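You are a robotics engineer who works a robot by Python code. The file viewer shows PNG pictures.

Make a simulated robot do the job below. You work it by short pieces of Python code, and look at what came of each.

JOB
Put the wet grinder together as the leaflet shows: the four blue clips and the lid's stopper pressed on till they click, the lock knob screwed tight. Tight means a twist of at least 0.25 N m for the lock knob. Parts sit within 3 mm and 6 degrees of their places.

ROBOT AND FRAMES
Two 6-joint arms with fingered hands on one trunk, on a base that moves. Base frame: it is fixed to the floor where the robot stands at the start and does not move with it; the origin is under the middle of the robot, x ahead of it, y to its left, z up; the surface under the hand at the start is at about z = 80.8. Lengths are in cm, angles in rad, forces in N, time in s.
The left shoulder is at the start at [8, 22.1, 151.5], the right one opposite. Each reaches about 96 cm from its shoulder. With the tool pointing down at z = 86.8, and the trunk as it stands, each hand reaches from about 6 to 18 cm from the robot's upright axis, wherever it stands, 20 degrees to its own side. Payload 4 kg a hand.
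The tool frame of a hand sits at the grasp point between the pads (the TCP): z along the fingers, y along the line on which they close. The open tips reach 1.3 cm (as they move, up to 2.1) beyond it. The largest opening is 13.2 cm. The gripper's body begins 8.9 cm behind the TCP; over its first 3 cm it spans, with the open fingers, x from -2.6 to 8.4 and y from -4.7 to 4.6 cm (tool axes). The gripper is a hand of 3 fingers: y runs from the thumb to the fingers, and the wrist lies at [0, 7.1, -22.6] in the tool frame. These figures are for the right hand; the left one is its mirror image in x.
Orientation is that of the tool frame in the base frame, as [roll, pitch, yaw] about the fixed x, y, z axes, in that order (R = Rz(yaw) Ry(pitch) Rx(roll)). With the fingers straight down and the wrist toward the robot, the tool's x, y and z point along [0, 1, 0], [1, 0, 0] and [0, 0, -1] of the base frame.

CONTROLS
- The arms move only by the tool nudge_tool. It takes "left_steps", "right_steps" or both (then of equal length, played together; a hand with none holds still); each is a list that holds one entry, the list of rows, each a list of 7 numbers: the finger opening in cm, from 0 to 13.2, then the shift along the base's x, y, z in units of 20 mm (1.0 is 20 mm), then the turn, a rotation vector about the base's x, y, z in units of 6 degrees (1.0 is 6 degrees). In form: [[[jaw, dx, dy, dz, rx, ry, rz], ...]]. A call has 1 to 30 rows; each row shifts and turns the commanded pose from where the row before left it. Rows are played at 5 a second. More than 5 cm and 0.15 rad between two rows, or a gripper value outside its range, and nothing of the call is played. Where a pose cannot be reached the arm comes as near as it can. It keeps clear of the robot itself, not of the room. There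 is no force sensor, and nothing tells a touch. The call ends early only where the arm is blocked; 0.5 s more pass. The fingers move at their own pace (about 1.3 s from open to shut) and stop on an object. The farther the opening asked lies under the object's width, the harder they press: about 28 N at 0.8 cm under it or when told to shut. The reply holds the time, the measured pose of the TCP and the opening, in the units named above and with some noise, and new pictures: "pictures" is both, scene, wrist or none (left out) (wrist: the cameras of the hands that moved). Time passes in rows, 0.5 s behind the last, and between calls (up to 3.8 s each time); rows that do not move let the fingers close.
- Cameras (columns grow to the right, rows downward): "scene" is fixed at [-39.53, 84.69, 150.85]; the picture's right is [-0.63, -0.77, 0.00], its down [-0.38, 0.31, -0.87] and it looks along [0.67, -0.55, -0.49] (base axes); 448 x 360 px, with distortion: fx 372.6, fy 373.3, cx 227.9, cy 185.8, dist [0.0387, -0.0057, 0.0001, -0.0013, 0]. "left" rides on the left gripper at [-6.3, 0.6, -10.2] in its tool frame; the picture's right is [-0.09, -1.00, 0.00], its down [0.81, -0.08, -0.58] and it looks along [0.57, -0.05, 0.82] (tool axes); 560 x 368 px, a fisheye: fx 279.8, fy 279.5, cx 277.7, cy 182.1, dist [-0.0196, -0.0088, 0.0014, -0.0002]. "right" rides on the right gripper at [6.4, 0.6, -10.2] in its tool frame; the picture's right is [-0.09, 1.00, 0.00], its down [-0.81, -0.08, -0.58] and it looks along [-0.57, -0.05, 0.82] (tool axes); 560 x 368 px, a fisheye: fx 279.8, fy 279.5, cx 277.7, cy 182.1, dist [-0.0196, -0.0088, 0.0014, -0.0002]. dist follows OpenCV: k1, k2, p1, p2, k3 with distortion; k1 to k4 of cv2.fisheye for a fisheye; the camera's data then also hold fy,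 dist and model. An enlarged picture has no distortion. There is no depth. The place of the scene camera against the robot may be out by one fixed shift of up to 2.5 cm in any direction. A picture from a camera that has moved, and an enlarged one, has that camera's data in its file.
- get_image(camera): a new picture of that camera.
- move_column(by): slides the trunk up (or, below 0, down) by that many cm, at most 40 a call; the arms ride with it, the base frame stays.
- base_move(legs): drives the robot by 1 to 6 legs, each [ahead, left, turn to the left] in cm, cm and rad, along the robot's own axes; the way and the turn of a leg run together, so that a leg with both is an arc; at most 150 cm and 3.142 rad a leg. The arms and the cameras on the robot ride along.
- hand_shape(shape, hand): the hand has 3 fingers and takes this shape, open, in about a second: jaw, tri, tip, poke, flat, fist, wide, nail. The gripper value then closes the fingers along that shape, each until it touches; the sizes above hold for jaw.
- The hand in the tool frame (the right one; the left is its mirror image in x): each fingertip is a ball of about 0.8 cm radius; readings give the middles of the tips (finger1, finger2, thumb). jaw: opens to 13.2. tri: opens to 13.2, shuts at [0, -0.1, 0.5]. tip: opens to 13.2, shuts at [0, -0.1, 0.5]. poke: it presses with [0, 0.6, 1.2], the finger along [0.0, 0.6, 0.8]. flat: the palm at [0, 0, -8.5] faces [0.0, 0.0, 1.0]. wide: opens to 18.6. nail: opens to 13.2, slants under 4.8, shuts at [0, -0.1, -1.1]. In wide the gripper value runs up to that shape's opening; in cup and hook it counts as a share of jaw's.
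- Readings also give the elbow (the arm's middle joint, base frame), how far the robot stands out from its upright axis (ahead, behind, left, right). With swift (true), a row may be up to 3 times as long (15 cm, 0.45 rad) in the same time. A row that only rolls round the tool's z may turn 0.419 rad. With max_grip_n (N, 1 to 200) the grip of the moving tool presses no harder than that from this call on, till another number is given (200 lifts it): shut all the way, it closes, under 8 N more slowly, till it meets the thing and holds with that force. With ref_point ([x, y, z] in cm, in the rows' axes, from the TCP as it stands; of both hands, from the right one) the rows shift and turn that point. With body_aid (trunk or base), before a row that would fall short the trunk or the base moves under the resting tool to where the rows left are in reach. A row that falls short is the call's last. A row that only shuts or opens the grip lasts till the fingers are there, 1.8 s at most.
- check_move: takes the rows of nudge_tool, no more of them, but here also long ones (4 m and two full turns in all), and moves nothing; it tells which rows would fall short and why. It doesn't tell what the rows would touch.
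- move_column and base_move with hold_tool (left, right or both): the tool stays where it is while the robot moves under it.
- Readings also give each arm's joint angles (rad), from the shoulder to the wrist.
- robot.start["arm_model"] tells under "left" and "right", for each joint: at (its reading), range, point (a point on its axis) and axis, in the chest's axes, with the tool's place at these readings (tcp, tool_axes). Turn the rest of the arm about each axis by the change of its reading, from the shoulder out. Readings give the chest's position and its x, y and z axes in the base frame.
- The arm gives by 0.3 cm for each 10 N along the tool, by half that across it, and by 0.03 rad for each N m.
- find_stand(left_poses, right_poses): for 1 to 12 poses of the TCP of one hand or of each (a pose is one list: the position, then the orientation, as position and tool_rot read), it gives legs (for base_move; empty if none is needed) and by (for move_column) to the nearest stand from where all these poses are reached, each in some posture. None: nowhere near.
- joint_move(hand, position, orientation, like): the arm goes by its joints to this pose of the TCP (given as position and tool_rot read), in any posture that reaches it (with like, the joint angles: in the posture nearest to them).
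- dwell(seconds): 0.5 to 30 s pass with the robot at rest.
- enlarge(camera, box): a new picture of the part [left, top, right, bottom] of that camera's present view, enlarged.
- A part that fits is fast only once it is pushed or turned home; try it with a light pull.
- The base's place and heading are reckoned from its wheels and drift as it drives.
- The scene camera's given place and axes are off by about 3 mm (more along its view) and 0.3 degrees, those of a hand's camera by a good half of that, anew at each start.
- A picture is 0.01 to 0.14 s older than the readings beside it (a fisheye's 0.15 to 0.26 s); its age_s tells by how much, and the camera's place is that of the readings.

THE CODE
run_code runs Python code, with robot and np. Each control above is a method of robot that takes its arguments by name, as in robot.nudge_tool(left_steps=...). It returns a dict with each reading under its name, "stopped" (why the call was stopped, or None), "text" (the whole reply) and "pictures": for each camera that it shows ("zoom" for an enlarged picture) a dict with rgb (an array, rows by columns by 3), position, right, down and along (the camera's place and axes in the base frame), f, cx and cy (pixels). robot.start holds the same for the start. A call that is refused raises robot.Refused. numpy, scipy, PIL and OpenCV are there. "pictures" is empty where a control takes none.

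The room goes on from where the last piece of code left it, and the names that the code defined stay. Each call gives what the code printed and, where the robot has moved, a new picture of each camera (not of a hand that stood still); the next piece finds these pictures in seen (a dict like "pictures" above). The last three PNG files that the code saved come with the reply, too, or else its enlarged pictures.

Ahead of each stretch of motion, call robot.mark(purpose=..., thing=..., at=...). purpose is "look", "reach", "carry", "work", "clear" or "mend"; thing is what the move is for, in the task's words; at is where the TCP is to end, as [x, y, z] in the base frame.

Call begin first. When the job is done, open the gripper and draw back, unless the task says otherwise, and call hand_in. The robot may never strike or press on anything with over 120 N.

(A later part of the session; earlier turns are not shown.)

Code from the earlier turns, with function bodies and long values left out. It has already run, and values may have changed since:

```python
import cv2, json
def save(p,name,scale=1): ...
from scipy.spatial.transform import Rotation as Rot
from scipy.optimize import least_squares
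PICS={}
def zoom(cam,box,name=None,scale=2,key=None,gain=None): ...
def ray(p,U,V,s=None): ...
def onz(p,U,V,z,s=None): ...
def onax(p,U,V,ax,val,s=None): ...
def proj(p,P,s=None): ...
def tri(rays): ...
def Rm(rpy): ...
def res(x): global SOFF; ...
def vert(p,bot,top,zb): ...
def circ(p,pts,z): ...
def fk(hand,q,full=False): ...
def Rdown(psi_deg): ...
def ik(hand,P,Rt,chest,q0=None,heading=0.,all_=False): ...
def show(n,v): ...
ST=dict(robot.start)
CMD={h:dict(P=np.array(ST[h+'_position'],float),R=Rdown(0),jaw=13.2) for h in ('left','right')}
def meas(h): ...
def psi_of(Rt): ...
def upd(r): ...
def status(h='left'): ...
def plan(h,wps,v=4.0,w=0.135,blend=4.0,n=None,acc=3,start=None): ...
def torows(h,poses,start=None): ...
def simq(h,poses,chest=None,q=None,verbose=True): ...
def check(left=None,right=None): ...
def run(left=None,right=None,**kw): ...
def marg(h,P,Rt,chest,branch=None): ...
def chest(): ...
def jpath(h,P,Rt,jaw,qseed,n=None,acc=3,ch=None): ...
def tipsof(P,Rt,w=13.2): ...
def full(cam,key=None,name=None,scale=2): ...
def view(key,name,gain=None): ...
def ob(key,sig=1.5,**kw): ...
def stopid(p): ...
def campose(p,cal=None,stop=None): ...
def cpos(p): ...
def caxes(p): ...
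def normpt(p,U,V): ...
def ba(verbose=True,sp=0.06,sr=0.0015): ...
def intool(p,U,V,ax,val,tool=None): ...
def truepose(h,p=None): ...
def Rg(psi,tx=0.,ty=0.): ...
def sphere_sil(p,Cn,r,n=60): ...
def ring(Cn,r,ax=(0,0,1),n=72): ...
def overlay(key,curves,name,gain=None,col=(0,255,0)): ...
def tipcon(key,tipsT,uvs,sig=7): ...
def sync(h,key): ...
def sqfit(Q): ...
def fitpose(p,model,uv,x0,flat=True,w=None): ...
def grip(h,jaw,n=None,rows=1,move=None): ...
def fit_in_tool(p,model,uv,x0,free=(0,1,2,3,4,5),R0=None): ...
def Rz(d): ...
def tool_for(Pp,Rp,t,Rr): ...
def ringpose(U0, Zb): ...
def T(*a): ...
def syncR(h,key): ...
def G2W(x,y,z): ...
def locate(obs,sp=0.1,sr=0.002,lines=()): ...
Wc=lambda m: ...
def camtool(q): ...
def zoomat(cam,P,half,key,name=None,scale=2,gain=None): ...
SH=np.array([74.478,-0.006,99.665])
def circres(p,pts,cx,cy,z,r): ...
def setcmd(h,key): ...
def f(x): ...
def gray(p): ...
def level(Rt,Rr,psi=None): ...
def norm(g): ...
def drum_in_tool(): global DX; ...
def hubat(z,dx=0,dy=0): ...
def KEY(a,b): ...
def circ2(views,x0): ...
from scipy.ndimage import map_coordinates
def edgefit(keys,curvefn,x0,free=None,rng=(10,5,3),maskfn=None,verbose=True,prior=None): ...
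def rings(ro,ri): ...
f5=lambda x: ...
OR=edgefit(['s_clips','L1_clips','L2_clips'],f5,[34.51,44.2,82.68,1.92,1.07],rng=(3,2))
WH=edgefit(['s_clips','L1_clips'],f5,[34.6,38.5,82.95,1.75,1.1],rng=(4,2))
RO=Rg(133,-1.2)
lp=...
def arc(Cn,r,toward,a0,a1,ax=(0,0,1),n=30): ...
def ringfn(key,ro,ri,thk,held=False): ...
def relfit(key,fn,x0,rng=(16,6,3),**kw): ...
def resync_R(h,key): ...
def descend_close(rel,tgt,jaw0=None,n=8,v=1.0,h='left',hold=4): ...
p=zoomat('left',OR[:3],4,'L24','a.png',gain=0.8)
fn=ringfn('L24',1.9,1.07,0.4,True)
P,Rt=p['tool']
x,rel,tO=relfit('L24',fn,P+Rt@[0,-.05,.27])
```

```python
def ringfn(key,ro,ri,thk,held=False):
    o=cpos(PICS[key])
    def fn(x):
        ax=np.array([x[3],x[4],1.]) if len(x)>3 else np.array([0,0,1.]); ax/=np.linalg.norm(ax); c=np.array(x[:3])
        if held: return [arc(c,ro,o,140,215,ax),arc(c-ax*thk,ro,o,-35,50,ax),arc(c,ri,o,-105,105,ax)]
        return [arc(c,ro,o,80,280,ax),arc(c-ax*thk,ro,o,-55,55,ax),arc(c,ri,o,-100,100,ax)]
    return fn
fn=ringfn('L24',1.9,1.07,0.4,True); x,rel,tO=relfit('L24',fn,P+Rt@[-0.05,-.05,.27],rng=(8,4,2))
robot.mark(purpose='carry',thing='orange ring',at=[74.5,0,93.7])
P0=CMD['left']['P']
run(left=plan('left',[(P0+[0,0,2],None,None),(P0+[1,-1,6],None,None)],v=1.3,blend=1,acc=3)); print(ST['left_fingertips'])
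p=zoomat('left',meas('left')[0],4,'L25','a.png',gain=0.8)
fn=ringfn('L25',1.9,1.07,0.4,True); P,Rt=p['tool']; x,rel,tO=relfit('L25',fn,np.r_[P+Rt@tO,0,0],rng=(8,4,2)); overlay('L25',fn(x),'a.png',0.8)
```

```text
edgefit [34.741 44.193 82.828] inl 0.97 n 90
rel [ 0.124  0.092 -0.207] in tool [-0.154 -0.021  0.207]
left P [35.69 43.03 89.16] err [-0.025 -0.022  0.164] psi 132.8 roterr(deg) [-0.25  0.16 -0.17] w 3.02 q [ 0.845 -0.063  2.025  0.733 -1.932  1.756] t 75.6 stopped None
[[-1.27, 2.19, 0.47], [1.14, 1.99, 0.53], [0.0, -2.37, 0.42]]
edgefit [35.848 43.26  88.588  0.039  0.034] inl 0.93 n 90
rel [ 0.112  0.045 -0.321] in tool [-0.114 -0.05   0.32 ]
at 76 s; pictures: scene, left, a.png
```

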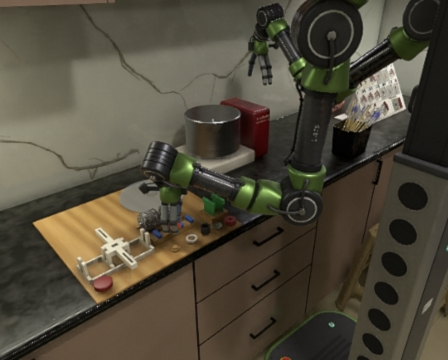

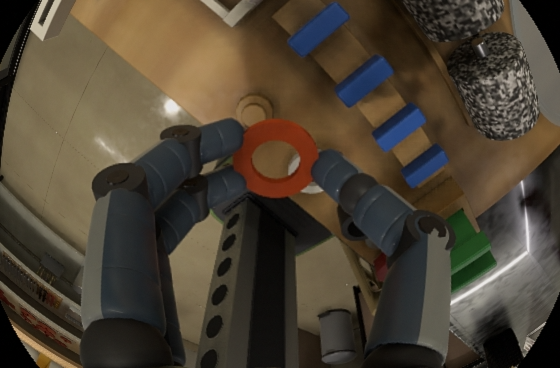

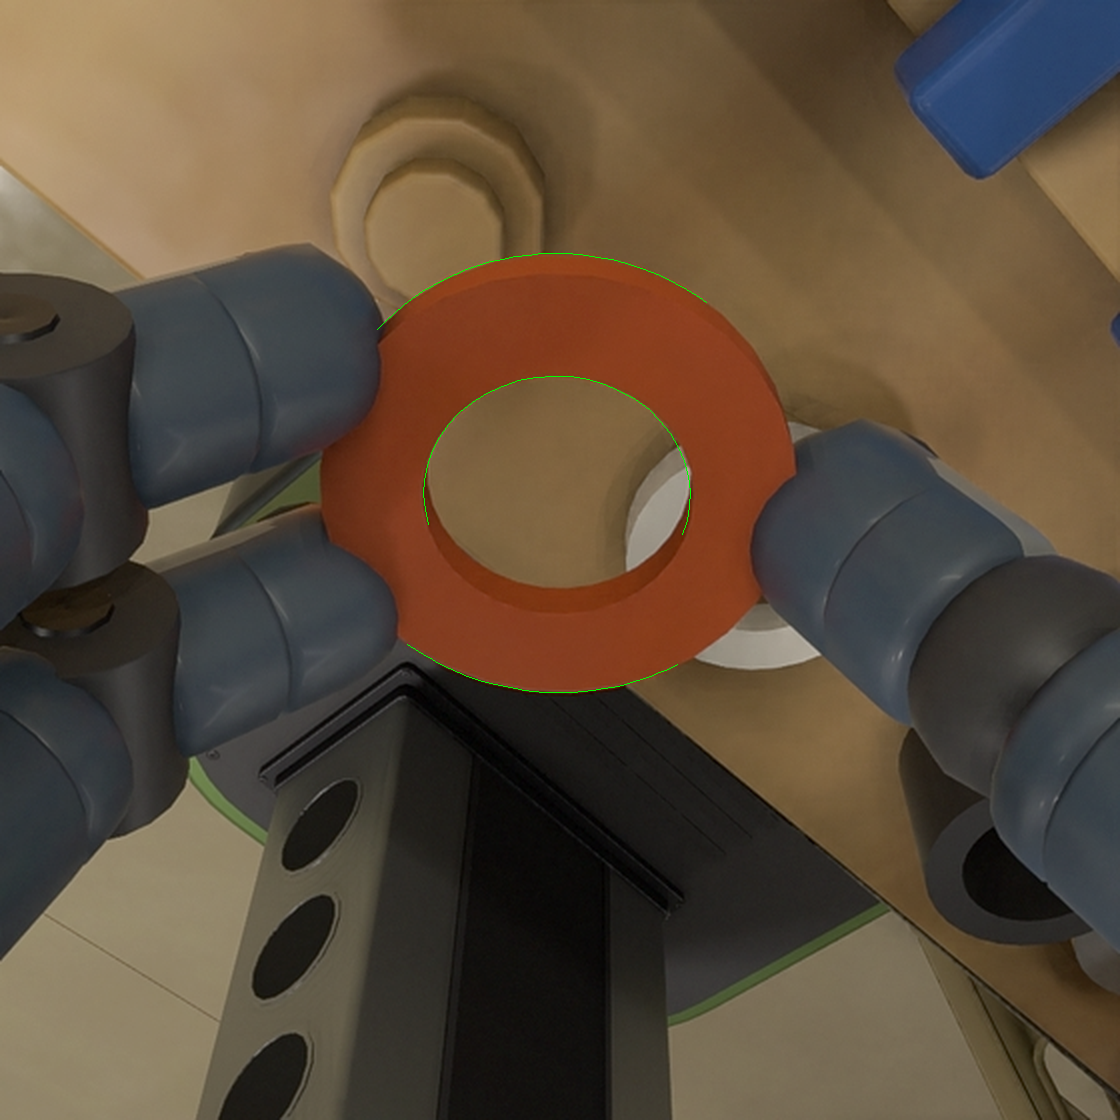

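```python
def axis_rot(Rt,a_tool,psi):
    a=Rt@a_tool; v=np.cross(a,[0,0,1]); n=np.linalg.norm(v); Rn=(Rot.from_rotvec(v/n*np.arcsin(n)).as_matrix() if n>1e-9 else np.eye(3))@Rt
    return Rz(psi-psi_of(Rn))@Rn
def atool(key,x): 
    a=np.array([x[3],x[4],1.]); return truepose(PICS[key]['cam'],PICS[key])[1].T@(a/np.linalg.norm(a))
aO=atool('L25',x); setcmd('left','L25')
RE=axis_rot(CMD['left']['R'],aO,138)
def carry_in(Pend,RE,zover=105.5,v=4.0,via=None,jaw=None):
    P0=CMD['left']['P']; via=np.array([58.5,17.5,zover-0.5]) if via is None else via
    mid=P0+(via-P0)*0.45; mid[2]=max(mid[2],P0[2]+5)
    wps=[(mid,Rz(146-psi_of(RE))@RE if psi_of(RE)>120 else None,jaw),(via,RE,None),([Pend[0]-1.5,Pend[1]+1.5,zover],None,None),(Pend,None,None)]
    lp=plan('left',wps,v=v,blend=5); simq('left',lp); 
    A=np.array([q[0] for q in lp]); rad=np.hypot(A[:,0]-SH[0],A[:,1]-SH[1]); m=(rad<17)&(rad>5); print('min z near rim',A[m,2].min())
    return lp
PE=np.array([SH[0],SH[1],100.9])-RE@tO
lp=carry_in(PE,RE); run(left=lp)
p=zoomat('left',meas('left')[0]-[0,0,1.5],4.5,'L26','a.png',gain=0.6); zoomat('right',[74.5,0,98],6,'R26','b.png',gain=0.7);
```

```text
sync [-0.001  0.047  0.026]
left rows 19 max ik err 0.00 at 0 
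 min [-0.291 -0.057  1.068  0.253 -1.908  1.799] 
 max [ 0.809  0.811  2.157  0.725 -1.247  2.698] 
 end [-0.291  0.811  1.068  0.254 -1.247  2.681]
min z near rim 105.17327244901662
left P [ 74.19  -0.27 101.29] err [-0.169 -0.198  0.075] psi 138.1 roterr(deg) [-0.15 -0.3   0.14] w 2.99 q [-0.302  0.791  1.121  0.243 -1.265  2.697] t 81.0 stopped None
at 81 s; pictures: scene, left, a.png, b.png
```

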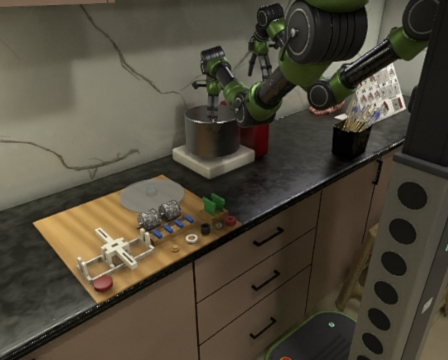

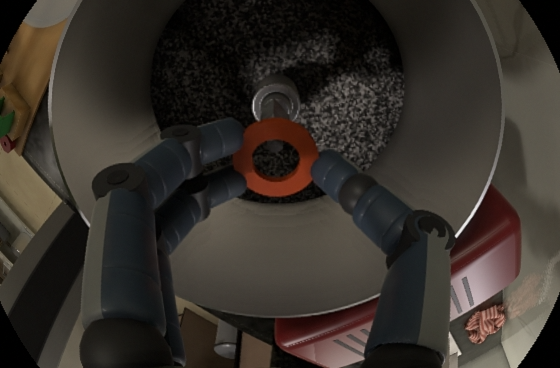

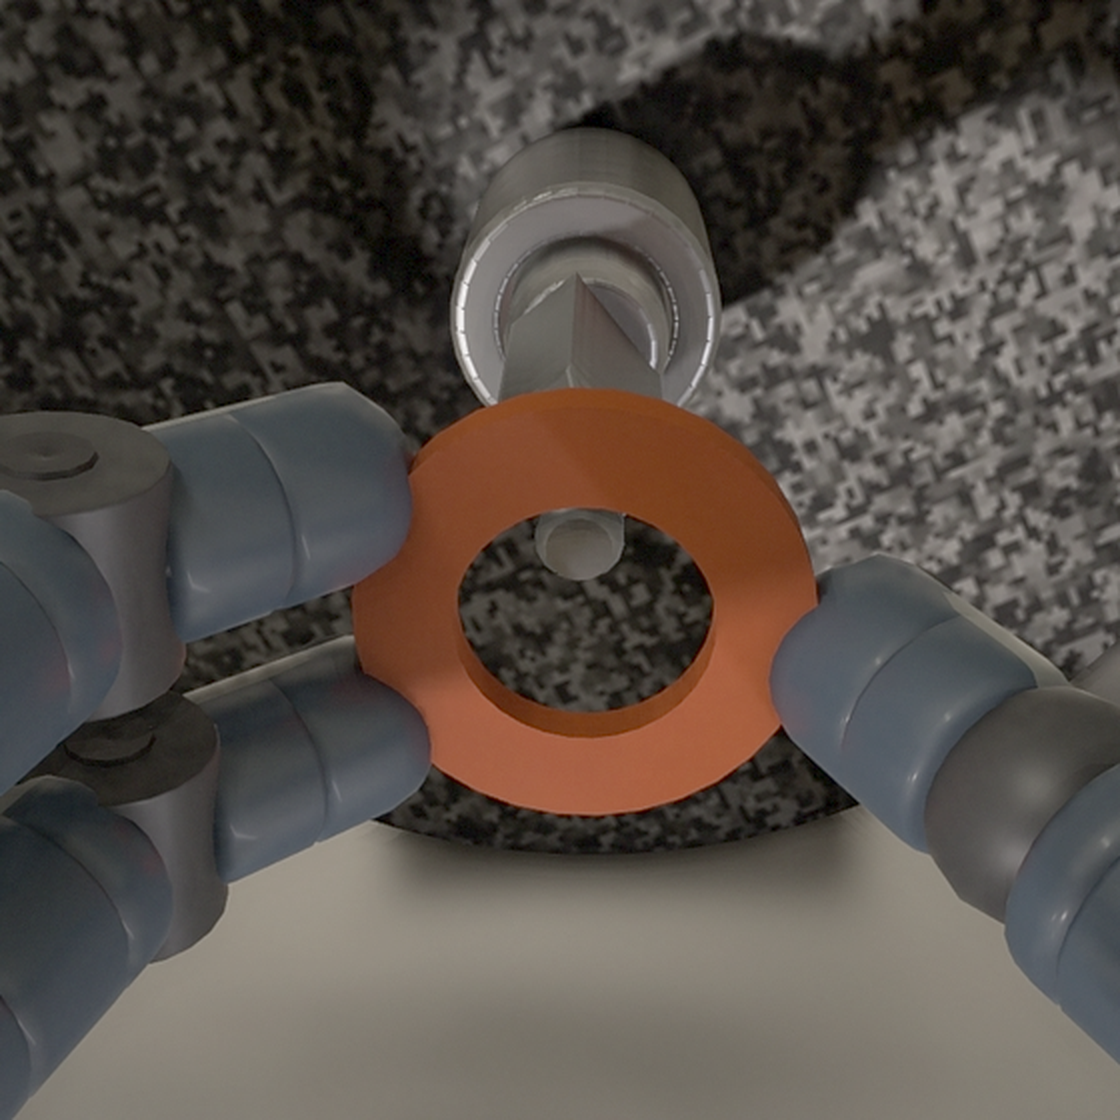

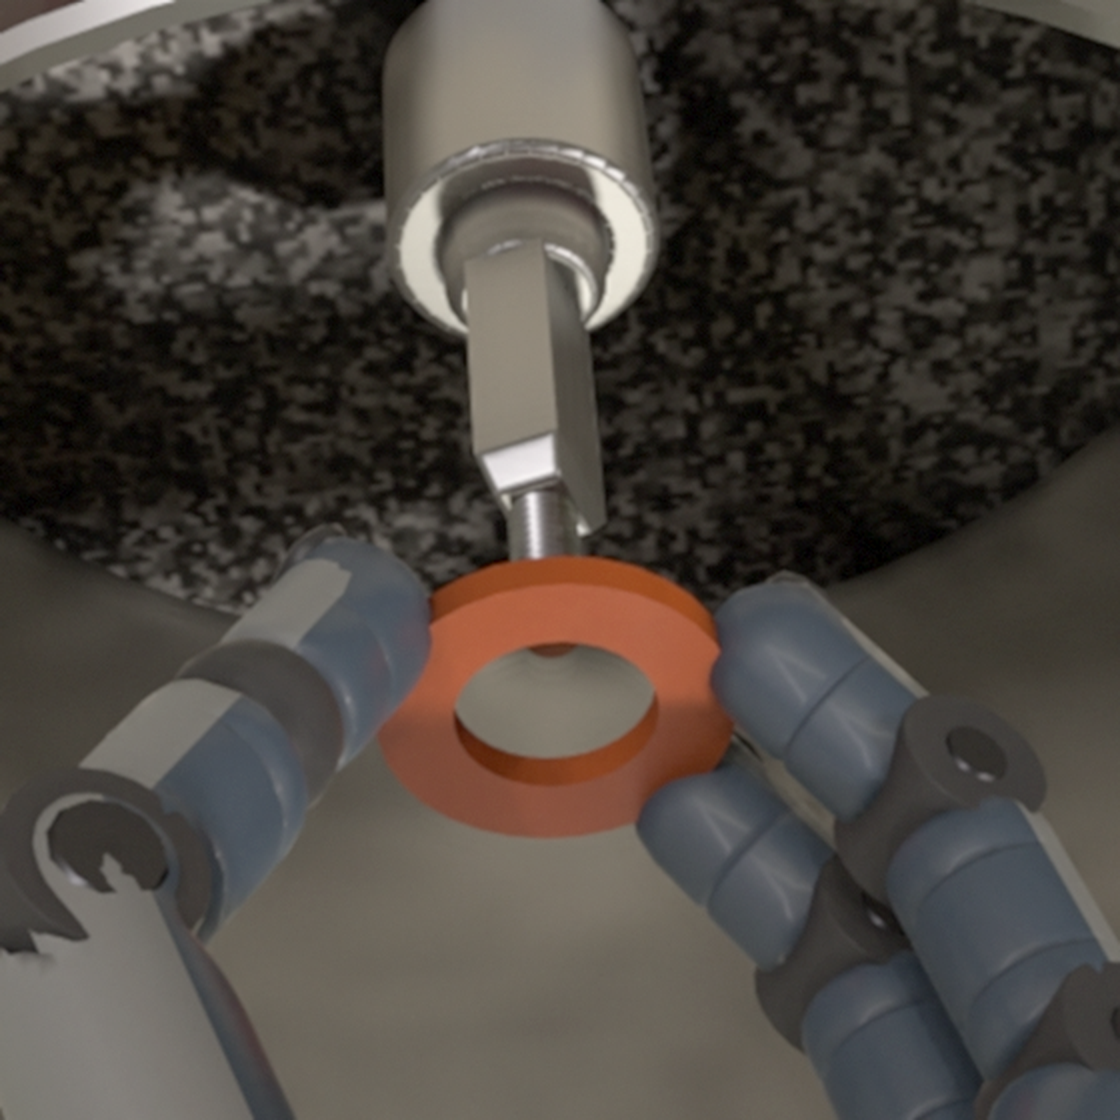

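```python
locate([('R26',KEY(-1,-1),553,432),('R26',KEY(-1,1),606,523),('R26',KEY(1,-1),474,452)])
locate([('L26',SH,577,548),('L26',KEY(1,1),571,363)])
def fit2(kl,kr,ro,ri,thk,x0,rng=(8,4,2)):
    fl=ringfn(kl,ro,ri,thk,True); o=cpos(PICS[kr])
    def fn(x):
        ax=np.array([x[3],x[4],1.]); ax/=np.linalg.norm(ax); c=np.array(x[:3])
        return fl(x)+[arc(c,ro,o,150,225,ax),arc(c-ax*thk,ro,o,-35,35,ax),arc(c,ri,o,-100,100,ax)]
    x=edgefit([kl,kr],fn,x0,rng=rng,maskfn=lambda k,ci,c,uv:np.full(len(c),(ci<3)==(k==kl)))
    overlay(kl,fn(x)[:3],'a.png',0.6); overlay(kr,fn(x)[3:],'b.png',0.7)
    P,Rt=truepose('left',PICS[kl]); print('off shaft',x[:2]-SH[:2],'in tool',Rt.T@(x[:3]-P)); return x
P,Rt=truepose('left',PICS['L26']); x=fit2('L26','R26',1.9,1.07,0.4,np.r_[P+Rt@tO,0,0])
```

```text
stop [-0.017  0.017 -0.031] [-0.012 -0.002 -0.012] res(cm) [ 0.02 -0.02 -0.03 -0.    0.01  0.02]
stop [-0.015  0.012 -0.026] [0.018 0.034 0.011] res(cm) [ 0.01 -0.01 -0.01  0.  ]
edgefit [ 74.427  -0.172 100.866  -0.008  -0.011] inl 0.92 n 178
off shaft [-0.051 -0.166] in tool [-0.129 -0.041  0.383]
at 81 s; pictures: a.png, b.png
```

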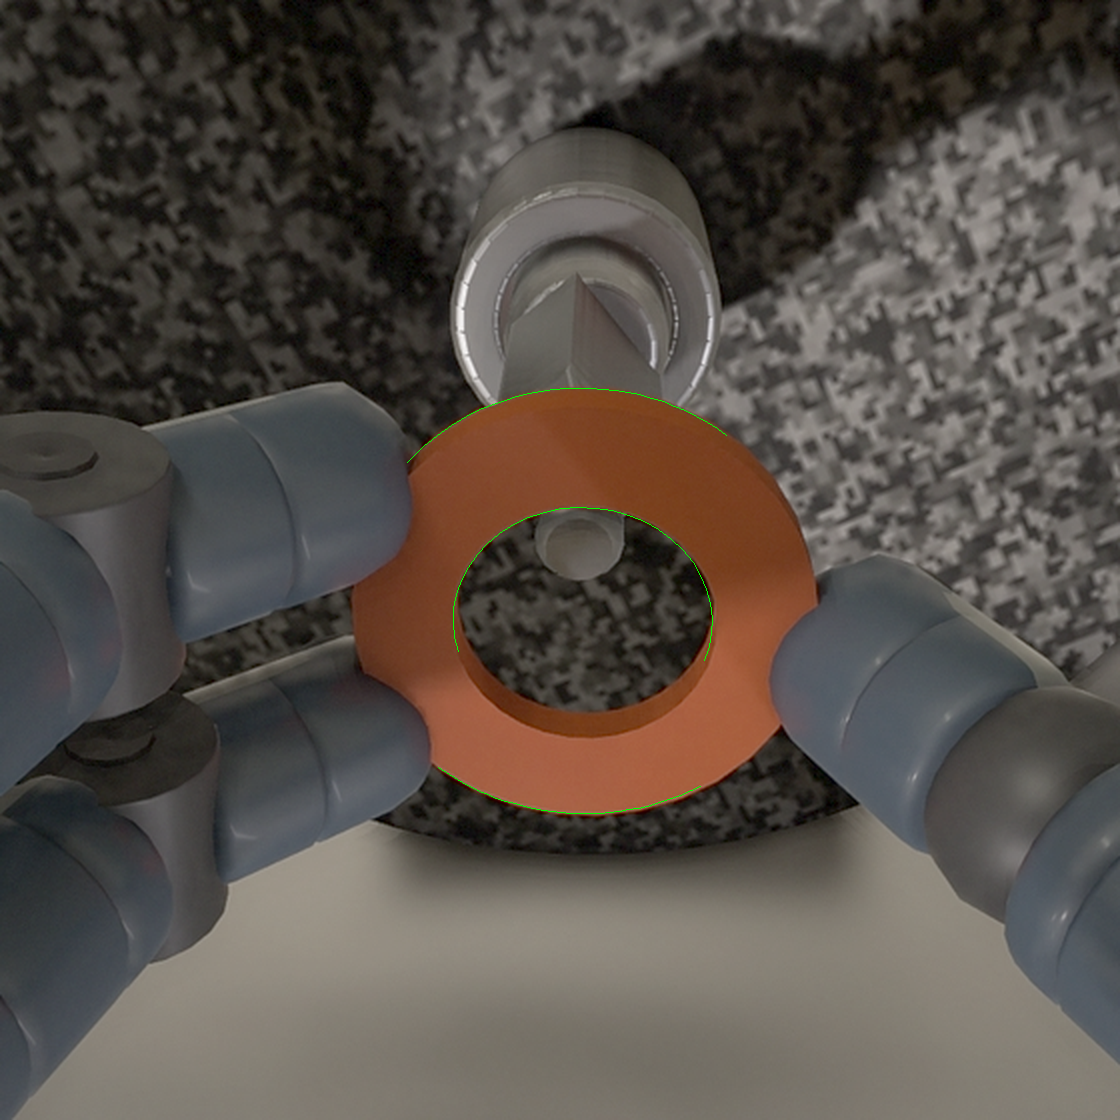

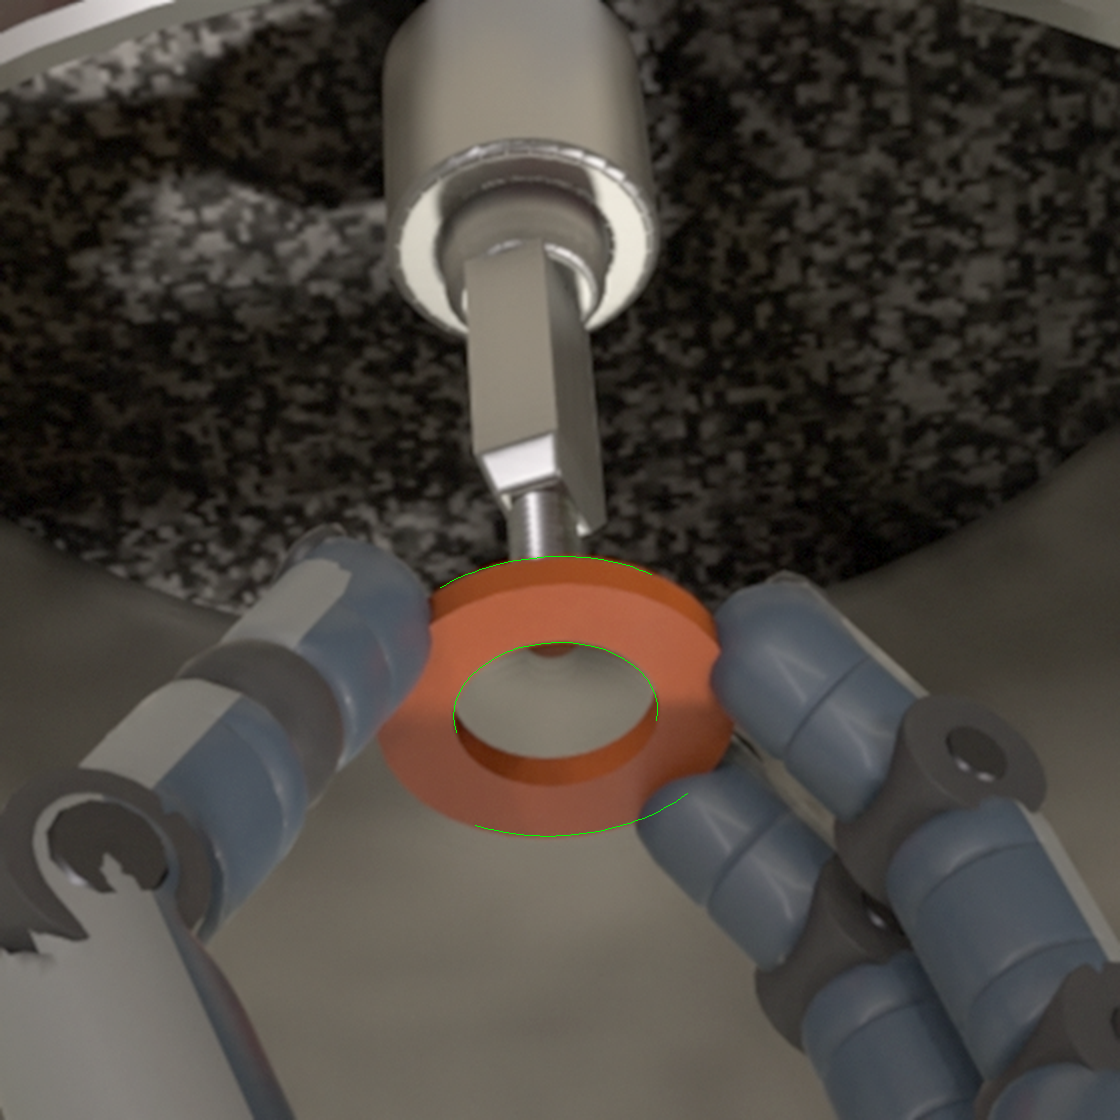

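```python
P0=CMD['left']['P']; d=np.r_[SH[:2]-x[:2],0]
lp=plan('left',[(P0+d+[0,0,-1.0],None,None),(P0+d+[0,0,93.6-x[2]],None,None)],v=0.9,blend=0.5,acc=4)
run(left=lp)
p=zoomat('left',meas('left')[0]+[0,0,1],4.5,'L27','a.png',gain=0.6); zoomat('right',[74.5,0,95],5,'R27','b.png',gain=0.7);
```

```text
left P [74.24 -0.09 94.18] err [-0.17  -0.183  0.231] psi 138.0 roterr(deg) [-0.27 -0.35 -0.04] w 3.04 q [-0.297  0.756  0.974  0.267 -1.091  2.641] t 83.8 stopped None
at 84 s; pictures: scene, left, a.png, b.png
```

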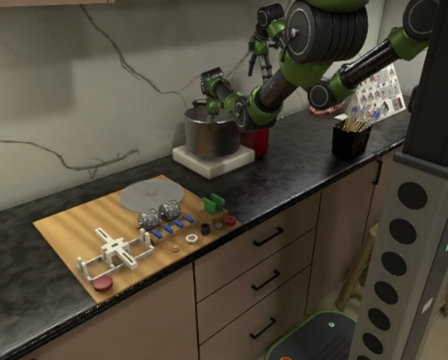

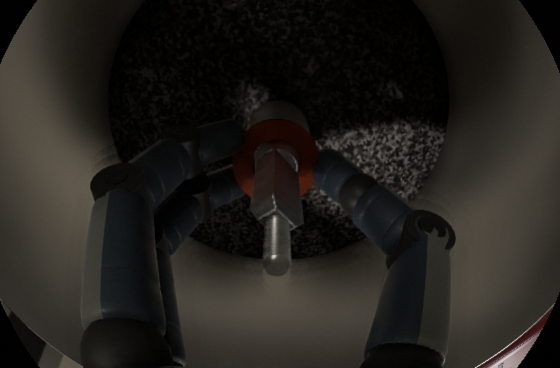

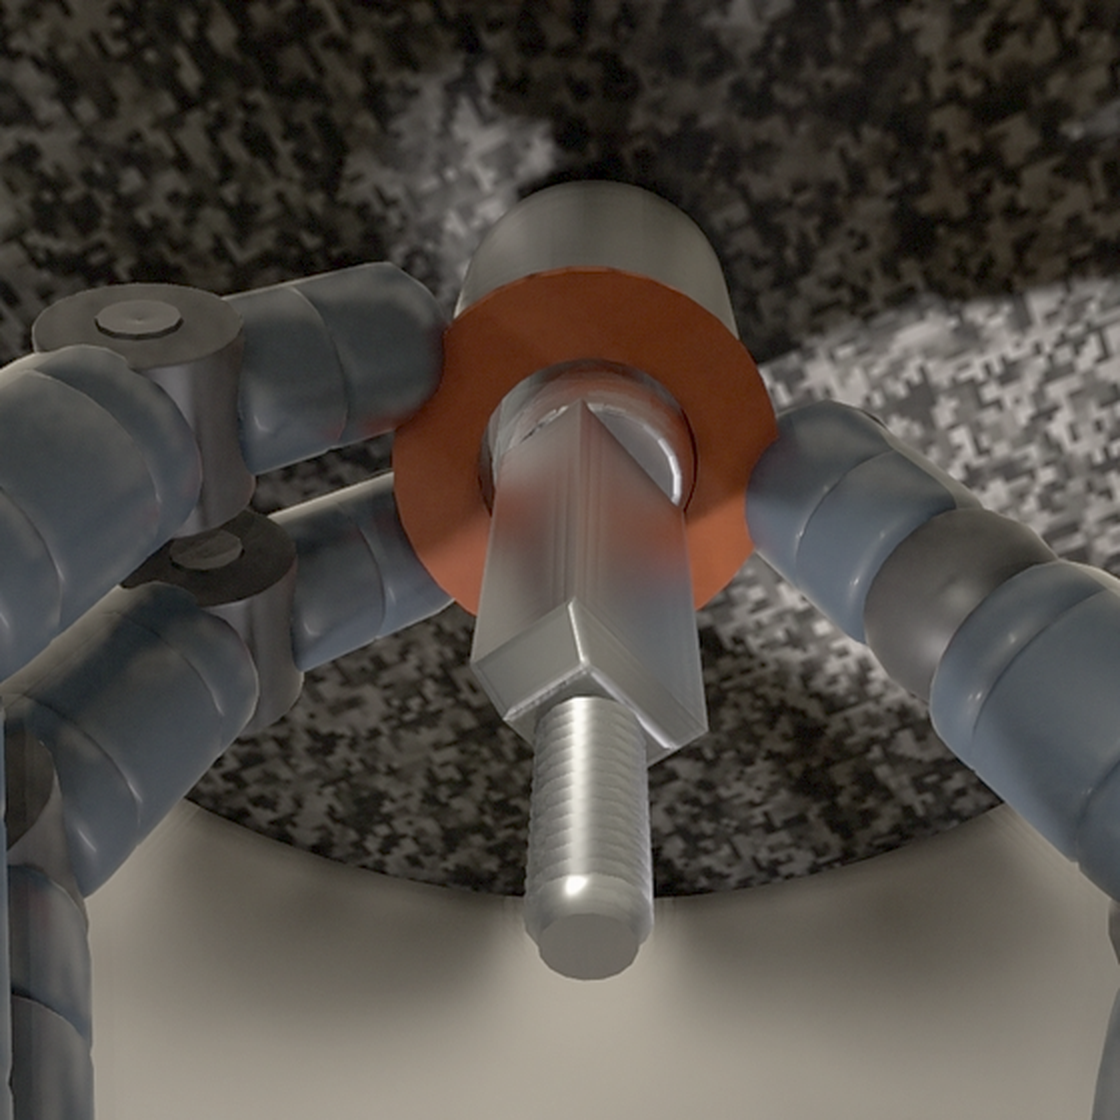

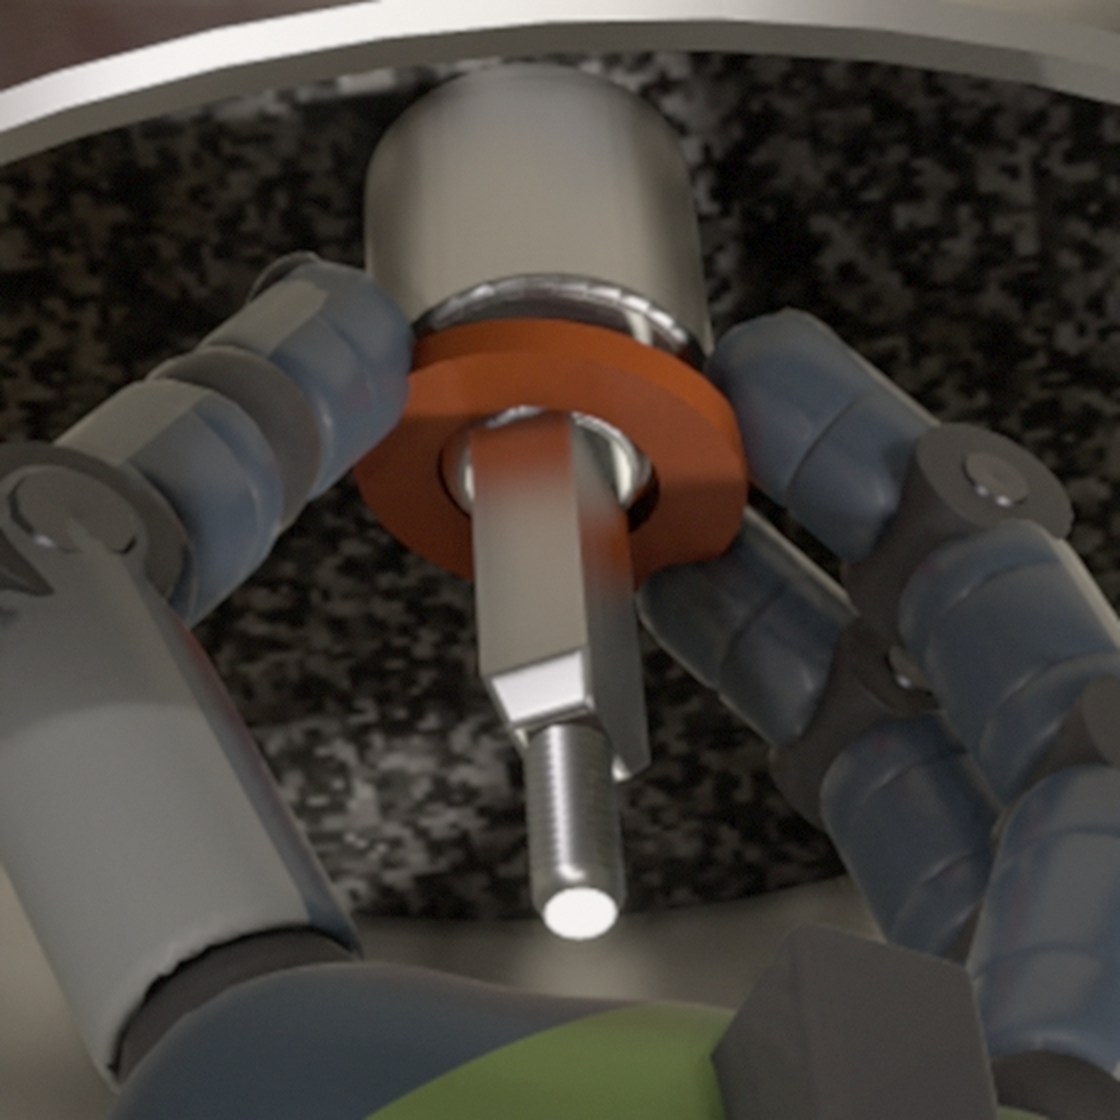

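```python
robot.mark(purpose='clear',thing='orange ring',at=CMD['left']['P'].tolist())
grip('left',5.0,rows=2)
p=zoomat('left',meas('left')[0]+[0,0,1],4.5,'L28','a.png',gain=0.6); zoomat('right',[74.5,0,95],5,'R28','b.png',gain=0.7);
```

```text
left P [74.39  0.02 93.82] err [-0.02  -0.073 -0.129] psi 138.0 roterr(deg) [-0.07 -0.22  0.03] w 5.04 q [-0.297  0.754  0.972  0.265 -1.089  2.639] t 85.2 stopped None
[[-1.17, 3.28, 0.48], [1.28, 3.23, 0.5], [0.03, -3.46, 0.38]]
at 85 s; pictures: scene, left, a.png, b.png
```

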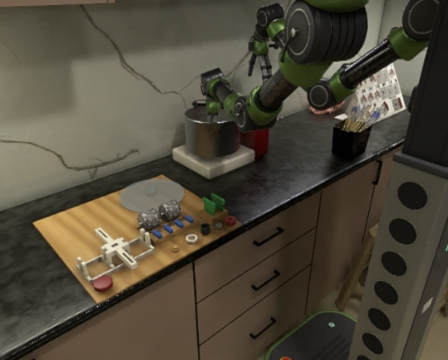

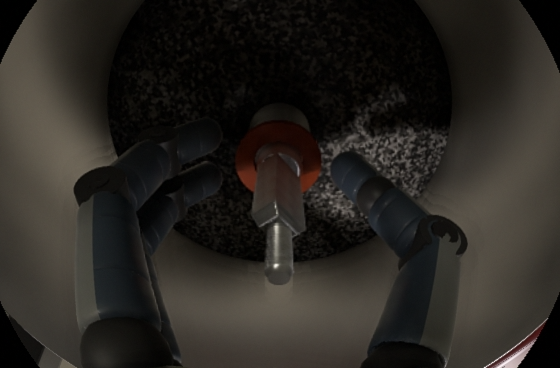

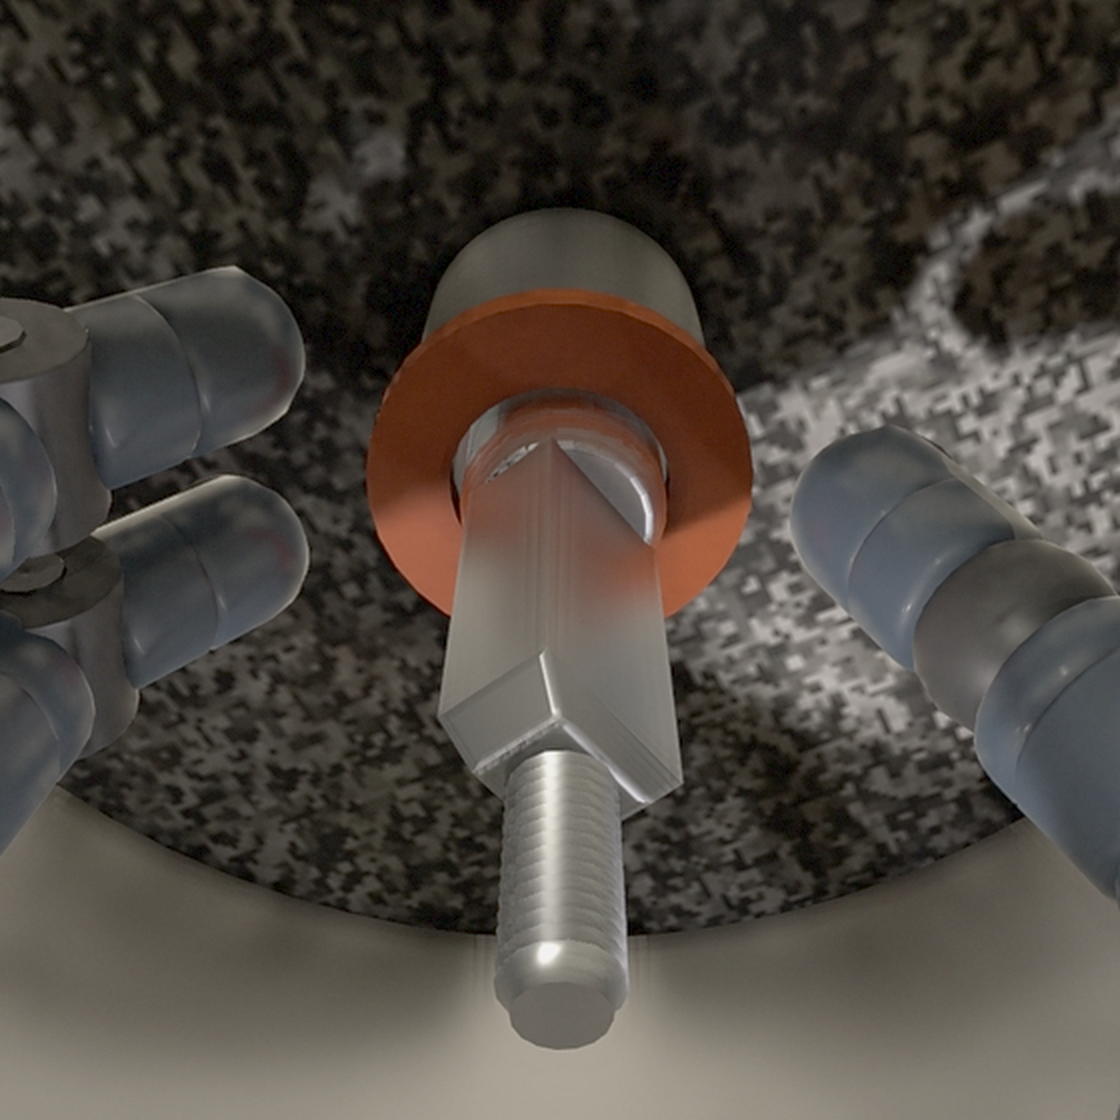

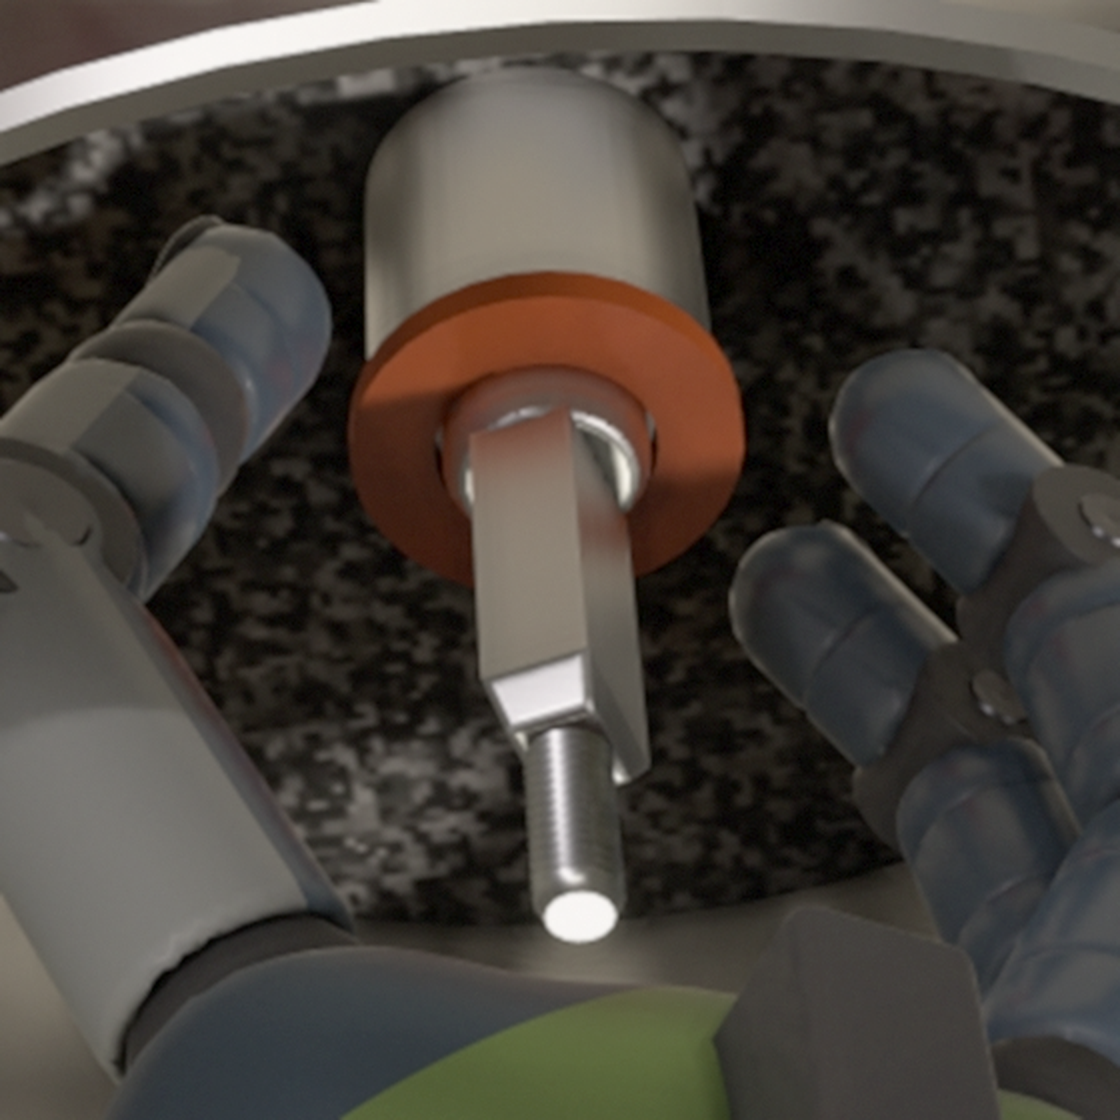

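```python
locate([('R28',KEY(-1,-1),583,650),('R28',KEY(-1,1),649,772),('R28',KEY(1,-1),482,675),('R28',SH,580,916)])
locate([('L28',SH,561,1016),('L28',KEY(1,1),547,649),('L28',KEY(-1,1),439,715),('L28',KEY(1,-1),683,783)])
def seatfit(kl,kr,ro,thk,x0,rng=(10,5,2)):
    ol,o=cpos(PICS[kl]),cpos(PICS[kr])
    def fn(x):
        ax=np.array([x[3],x[4],1.]); ax/=np.linalg.norm(ax); c=np.array(x[:3]); cs=[]
        for oo in (ol,o): cs+=[arc(c,ro,oo,85,135,ax),arc(c,ro,oo,225,275,ax),arc(c-ax*thk,ro,oo,-50,50,ax)]
        return cs
    x=edgefit([kl,kr],fn,x0,rng=rng,maskfn=lambda k,ci,c,uv:np.full(len(c),(ci<3)==(k==kl))); print('off',x[:2]-SH[:2]); return x,fn
x,fn=seatfit('L28','R28',1.9,0.4,[SH[0],SH[1],93.4,0,0])
o,d=ray(PICS['R28'],570,408); K_=KEY(-1,-1); print('shoulder',o+d*((K_-o)[:2]@d[:2])/(d[:2]@d[:2]))
syncR('left','L28')
def carry_out(Pend,RE,jaw,zover=105.5,v=4.2,zapp=8,psimid=146):
    P0=CMD['left']['P']; Pend=np.array(Pend,float)
    via=np.array([59,18,zover-0.5]); app=Pend+[1,-1,zapp]
    wps=[([P0[0],P0[1],max(P0[2]+1,102.5)],None,None),([P0[0]-2.5,P0[1]+3,zover+0.8],None,None),(via,Rg(psimid),jaw),(app,RE,None),(Pend,None,None)]
    lp=plan('left',wps,v=v,blend=4); simq('left',lp)
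    A=np.array([q[0] for q in lp]); rad=np.hypot(A[:,0]-SH[0],A[:,1]-SH[1]); m=(rad<17)&(rad>4); print('min z near rim',A[m,2].min())
    return lp
RO=Rg(136,-1.2)
robot.mark(purpose='reach',thing='white ring',at=[WH[0],WH[1],83.1])
lp=carry_out([WH[0],WH[1],85.9],RO,4.8,zapp=7); run(left=lp)
p=zoomat('left',WH[:3]+[0,0,1],4,'L29','a.png',gain=0.8)
fn=ringfn('L29',1.7,1.07,0.7); x,rel,_=relfit('L29',fn,WH[:3]); overlay('L29',fn(x),'a.png',0.8)
```

```text
stop [-0.008  0.039  0.005] [-0.028 -0.003  0.027] res(cm) [ 0.02 -0.01 -0.02 -0.04  0.01  0.04 -0.01  0.01]
stop [ 0.002 -0.027 -0.122] [ 0.013 -0.005  0.005] res(cm) [ 0.    0.   -0.01 -0.01  0.02  0.01 -0.01 -0.  ]
edgefit [74.493  0.104 93.544  0.008 -0.022] inl 0.81 n 180
off [0.015 0.11 ]
shoulder [74.006 -0.81  94.086]
sync [-0.149  0.031 -0.211] [-0.067 -0.063  0.044]
left rows 20 max ik err 0.00 at 3 
 min [-0.288 -0.191  0.973  0.255 -1.886  1.775] 
 max [ 0.774  0.79   2.22   0.714 -1.109  2.724] 
 end [ 0.774 -0.191  2.045  0.693 -1.776  1.775]
min z near rim 105.61485932476178
left P [34.41 38.39 86.26] err [-0.277 -0.079  0.36 ] psi 135.9 roterr(deg) [-0.09 -0.18 -0.13] w 4.93 q [ 0.775 -0.204  2.075  0.702 -1.784  1.782] t 90.2 stopped None
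edgefit [34.711 38.313 82.869] inl 0.80 n 90
rel [ 0.25  -0.149 -3.262] in tool [-0.061 -0.346  3.256]
at 90 s; pictures: scene, left, a.png
```

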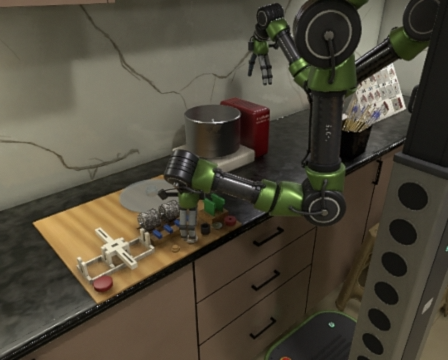

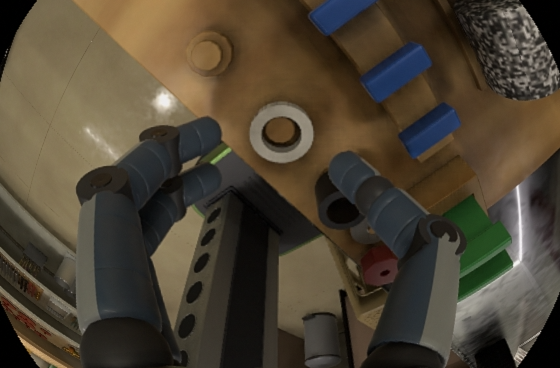

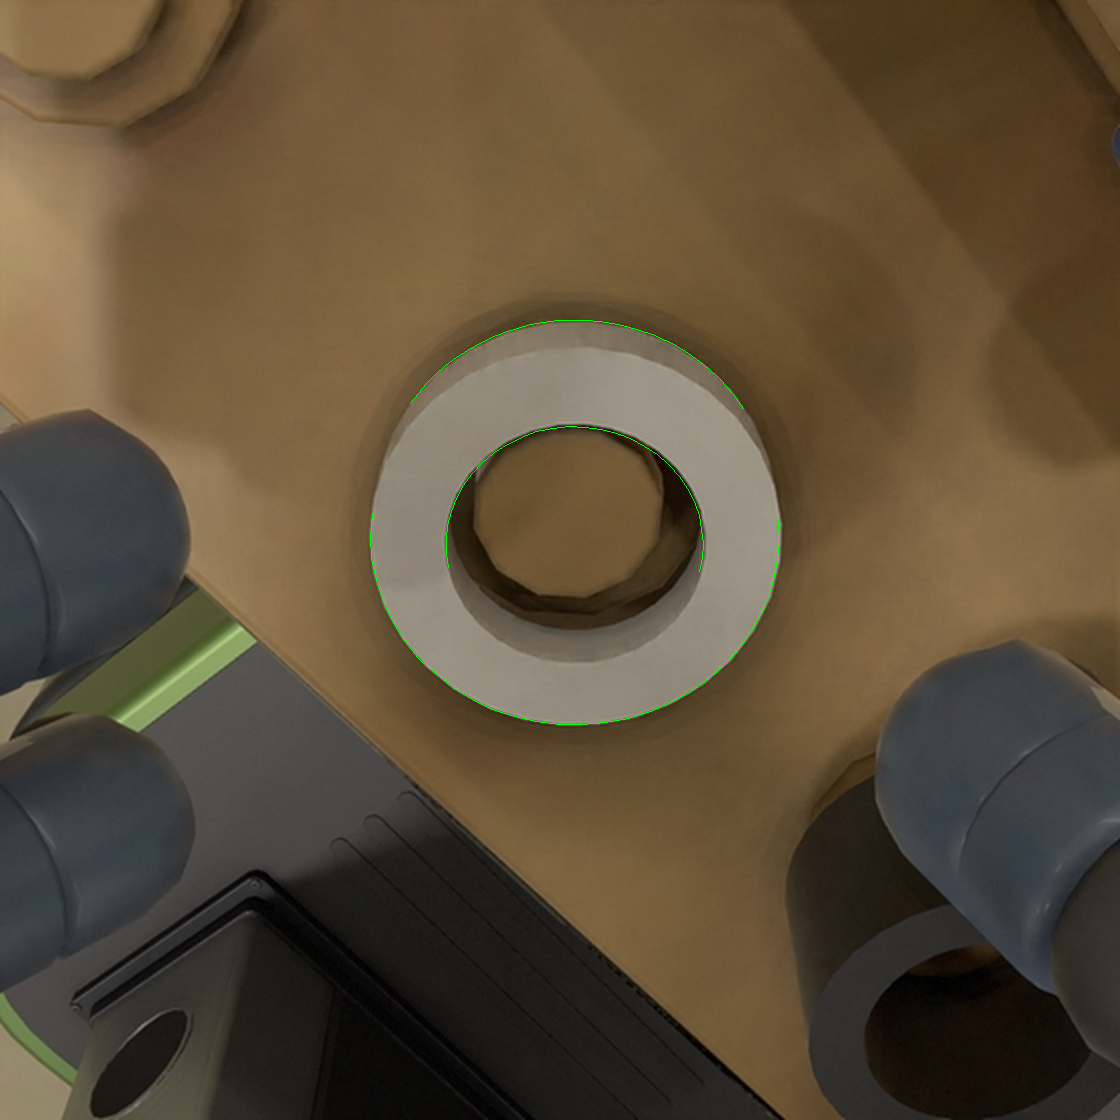

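```python
descend_close(rel,[0,-0.03,0.2],jaw0=4.3)
p=zoomat('left',meas('left')[0],4,'L30','b.png',gain=0.8)
w=ST['left_gripper_width']
if 2.2<w<3.3:
    robot.mark(purpose='carry',thing='white ring',at=[74.5,0,94.5])
    P0=CMD['left']['P']
    run(left=plan('left',[(P0+[0,0,2],None,None),(P0+[1,-0.5,6],None,None)],v=1.3,blend=1,acc=3)); print(ST['left_fingertips'])
    p=zoomat('left',meas('left')[0],4,'L31','a.png',gain=0.8)
    fn=ringfn('L31',1.7,1.07,0.7,True); P,Rt=p['tool']; x,rel,tO=relfit('L31',fn,np.r_[P+Rt@[-.05,-.05,.25],0,0],rng=(10,4,2)); overlay('L31',fn(x),'a.png',0.8)
```

```text
left P [35.03 38.36 83.05] err [0.112 0.022 0.212] psi 135.9 roterr(deg) [-0.09 -0.18 -0.13] w 2.86 q [ 0.759 -0.208  1.986  0.689 -1.703  1.733] t 93.3 stopped None
[[-1.23, 1.95, 0.5], [1.22, 2.05, 0.42], [0.02, -2.19, 0.27]]
left P [36.01 37.68 88.97] err [ 0.092 -0.158  0.132] psi 135.9 roterr(deg) [-0.09 -0.18 -0.13] w 2.74 q [ 0.724 -0.169  2.128  0.707 -1.82   1.876] t 95.3 stopped None
[[-1.23, 1.95, 0.5], [1.22, 2.05, 0.42], [0.02, -2.23, 0.34]]
edgefit [35.903 37.77  88.803  0.028  0.03 ] inl 0.84 n 90
rel [-0.204 -0.087 -0.284] in tool [0.206 0.081 0.285]
at 95 s; pictures: scene, left, b.png, a.png
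```

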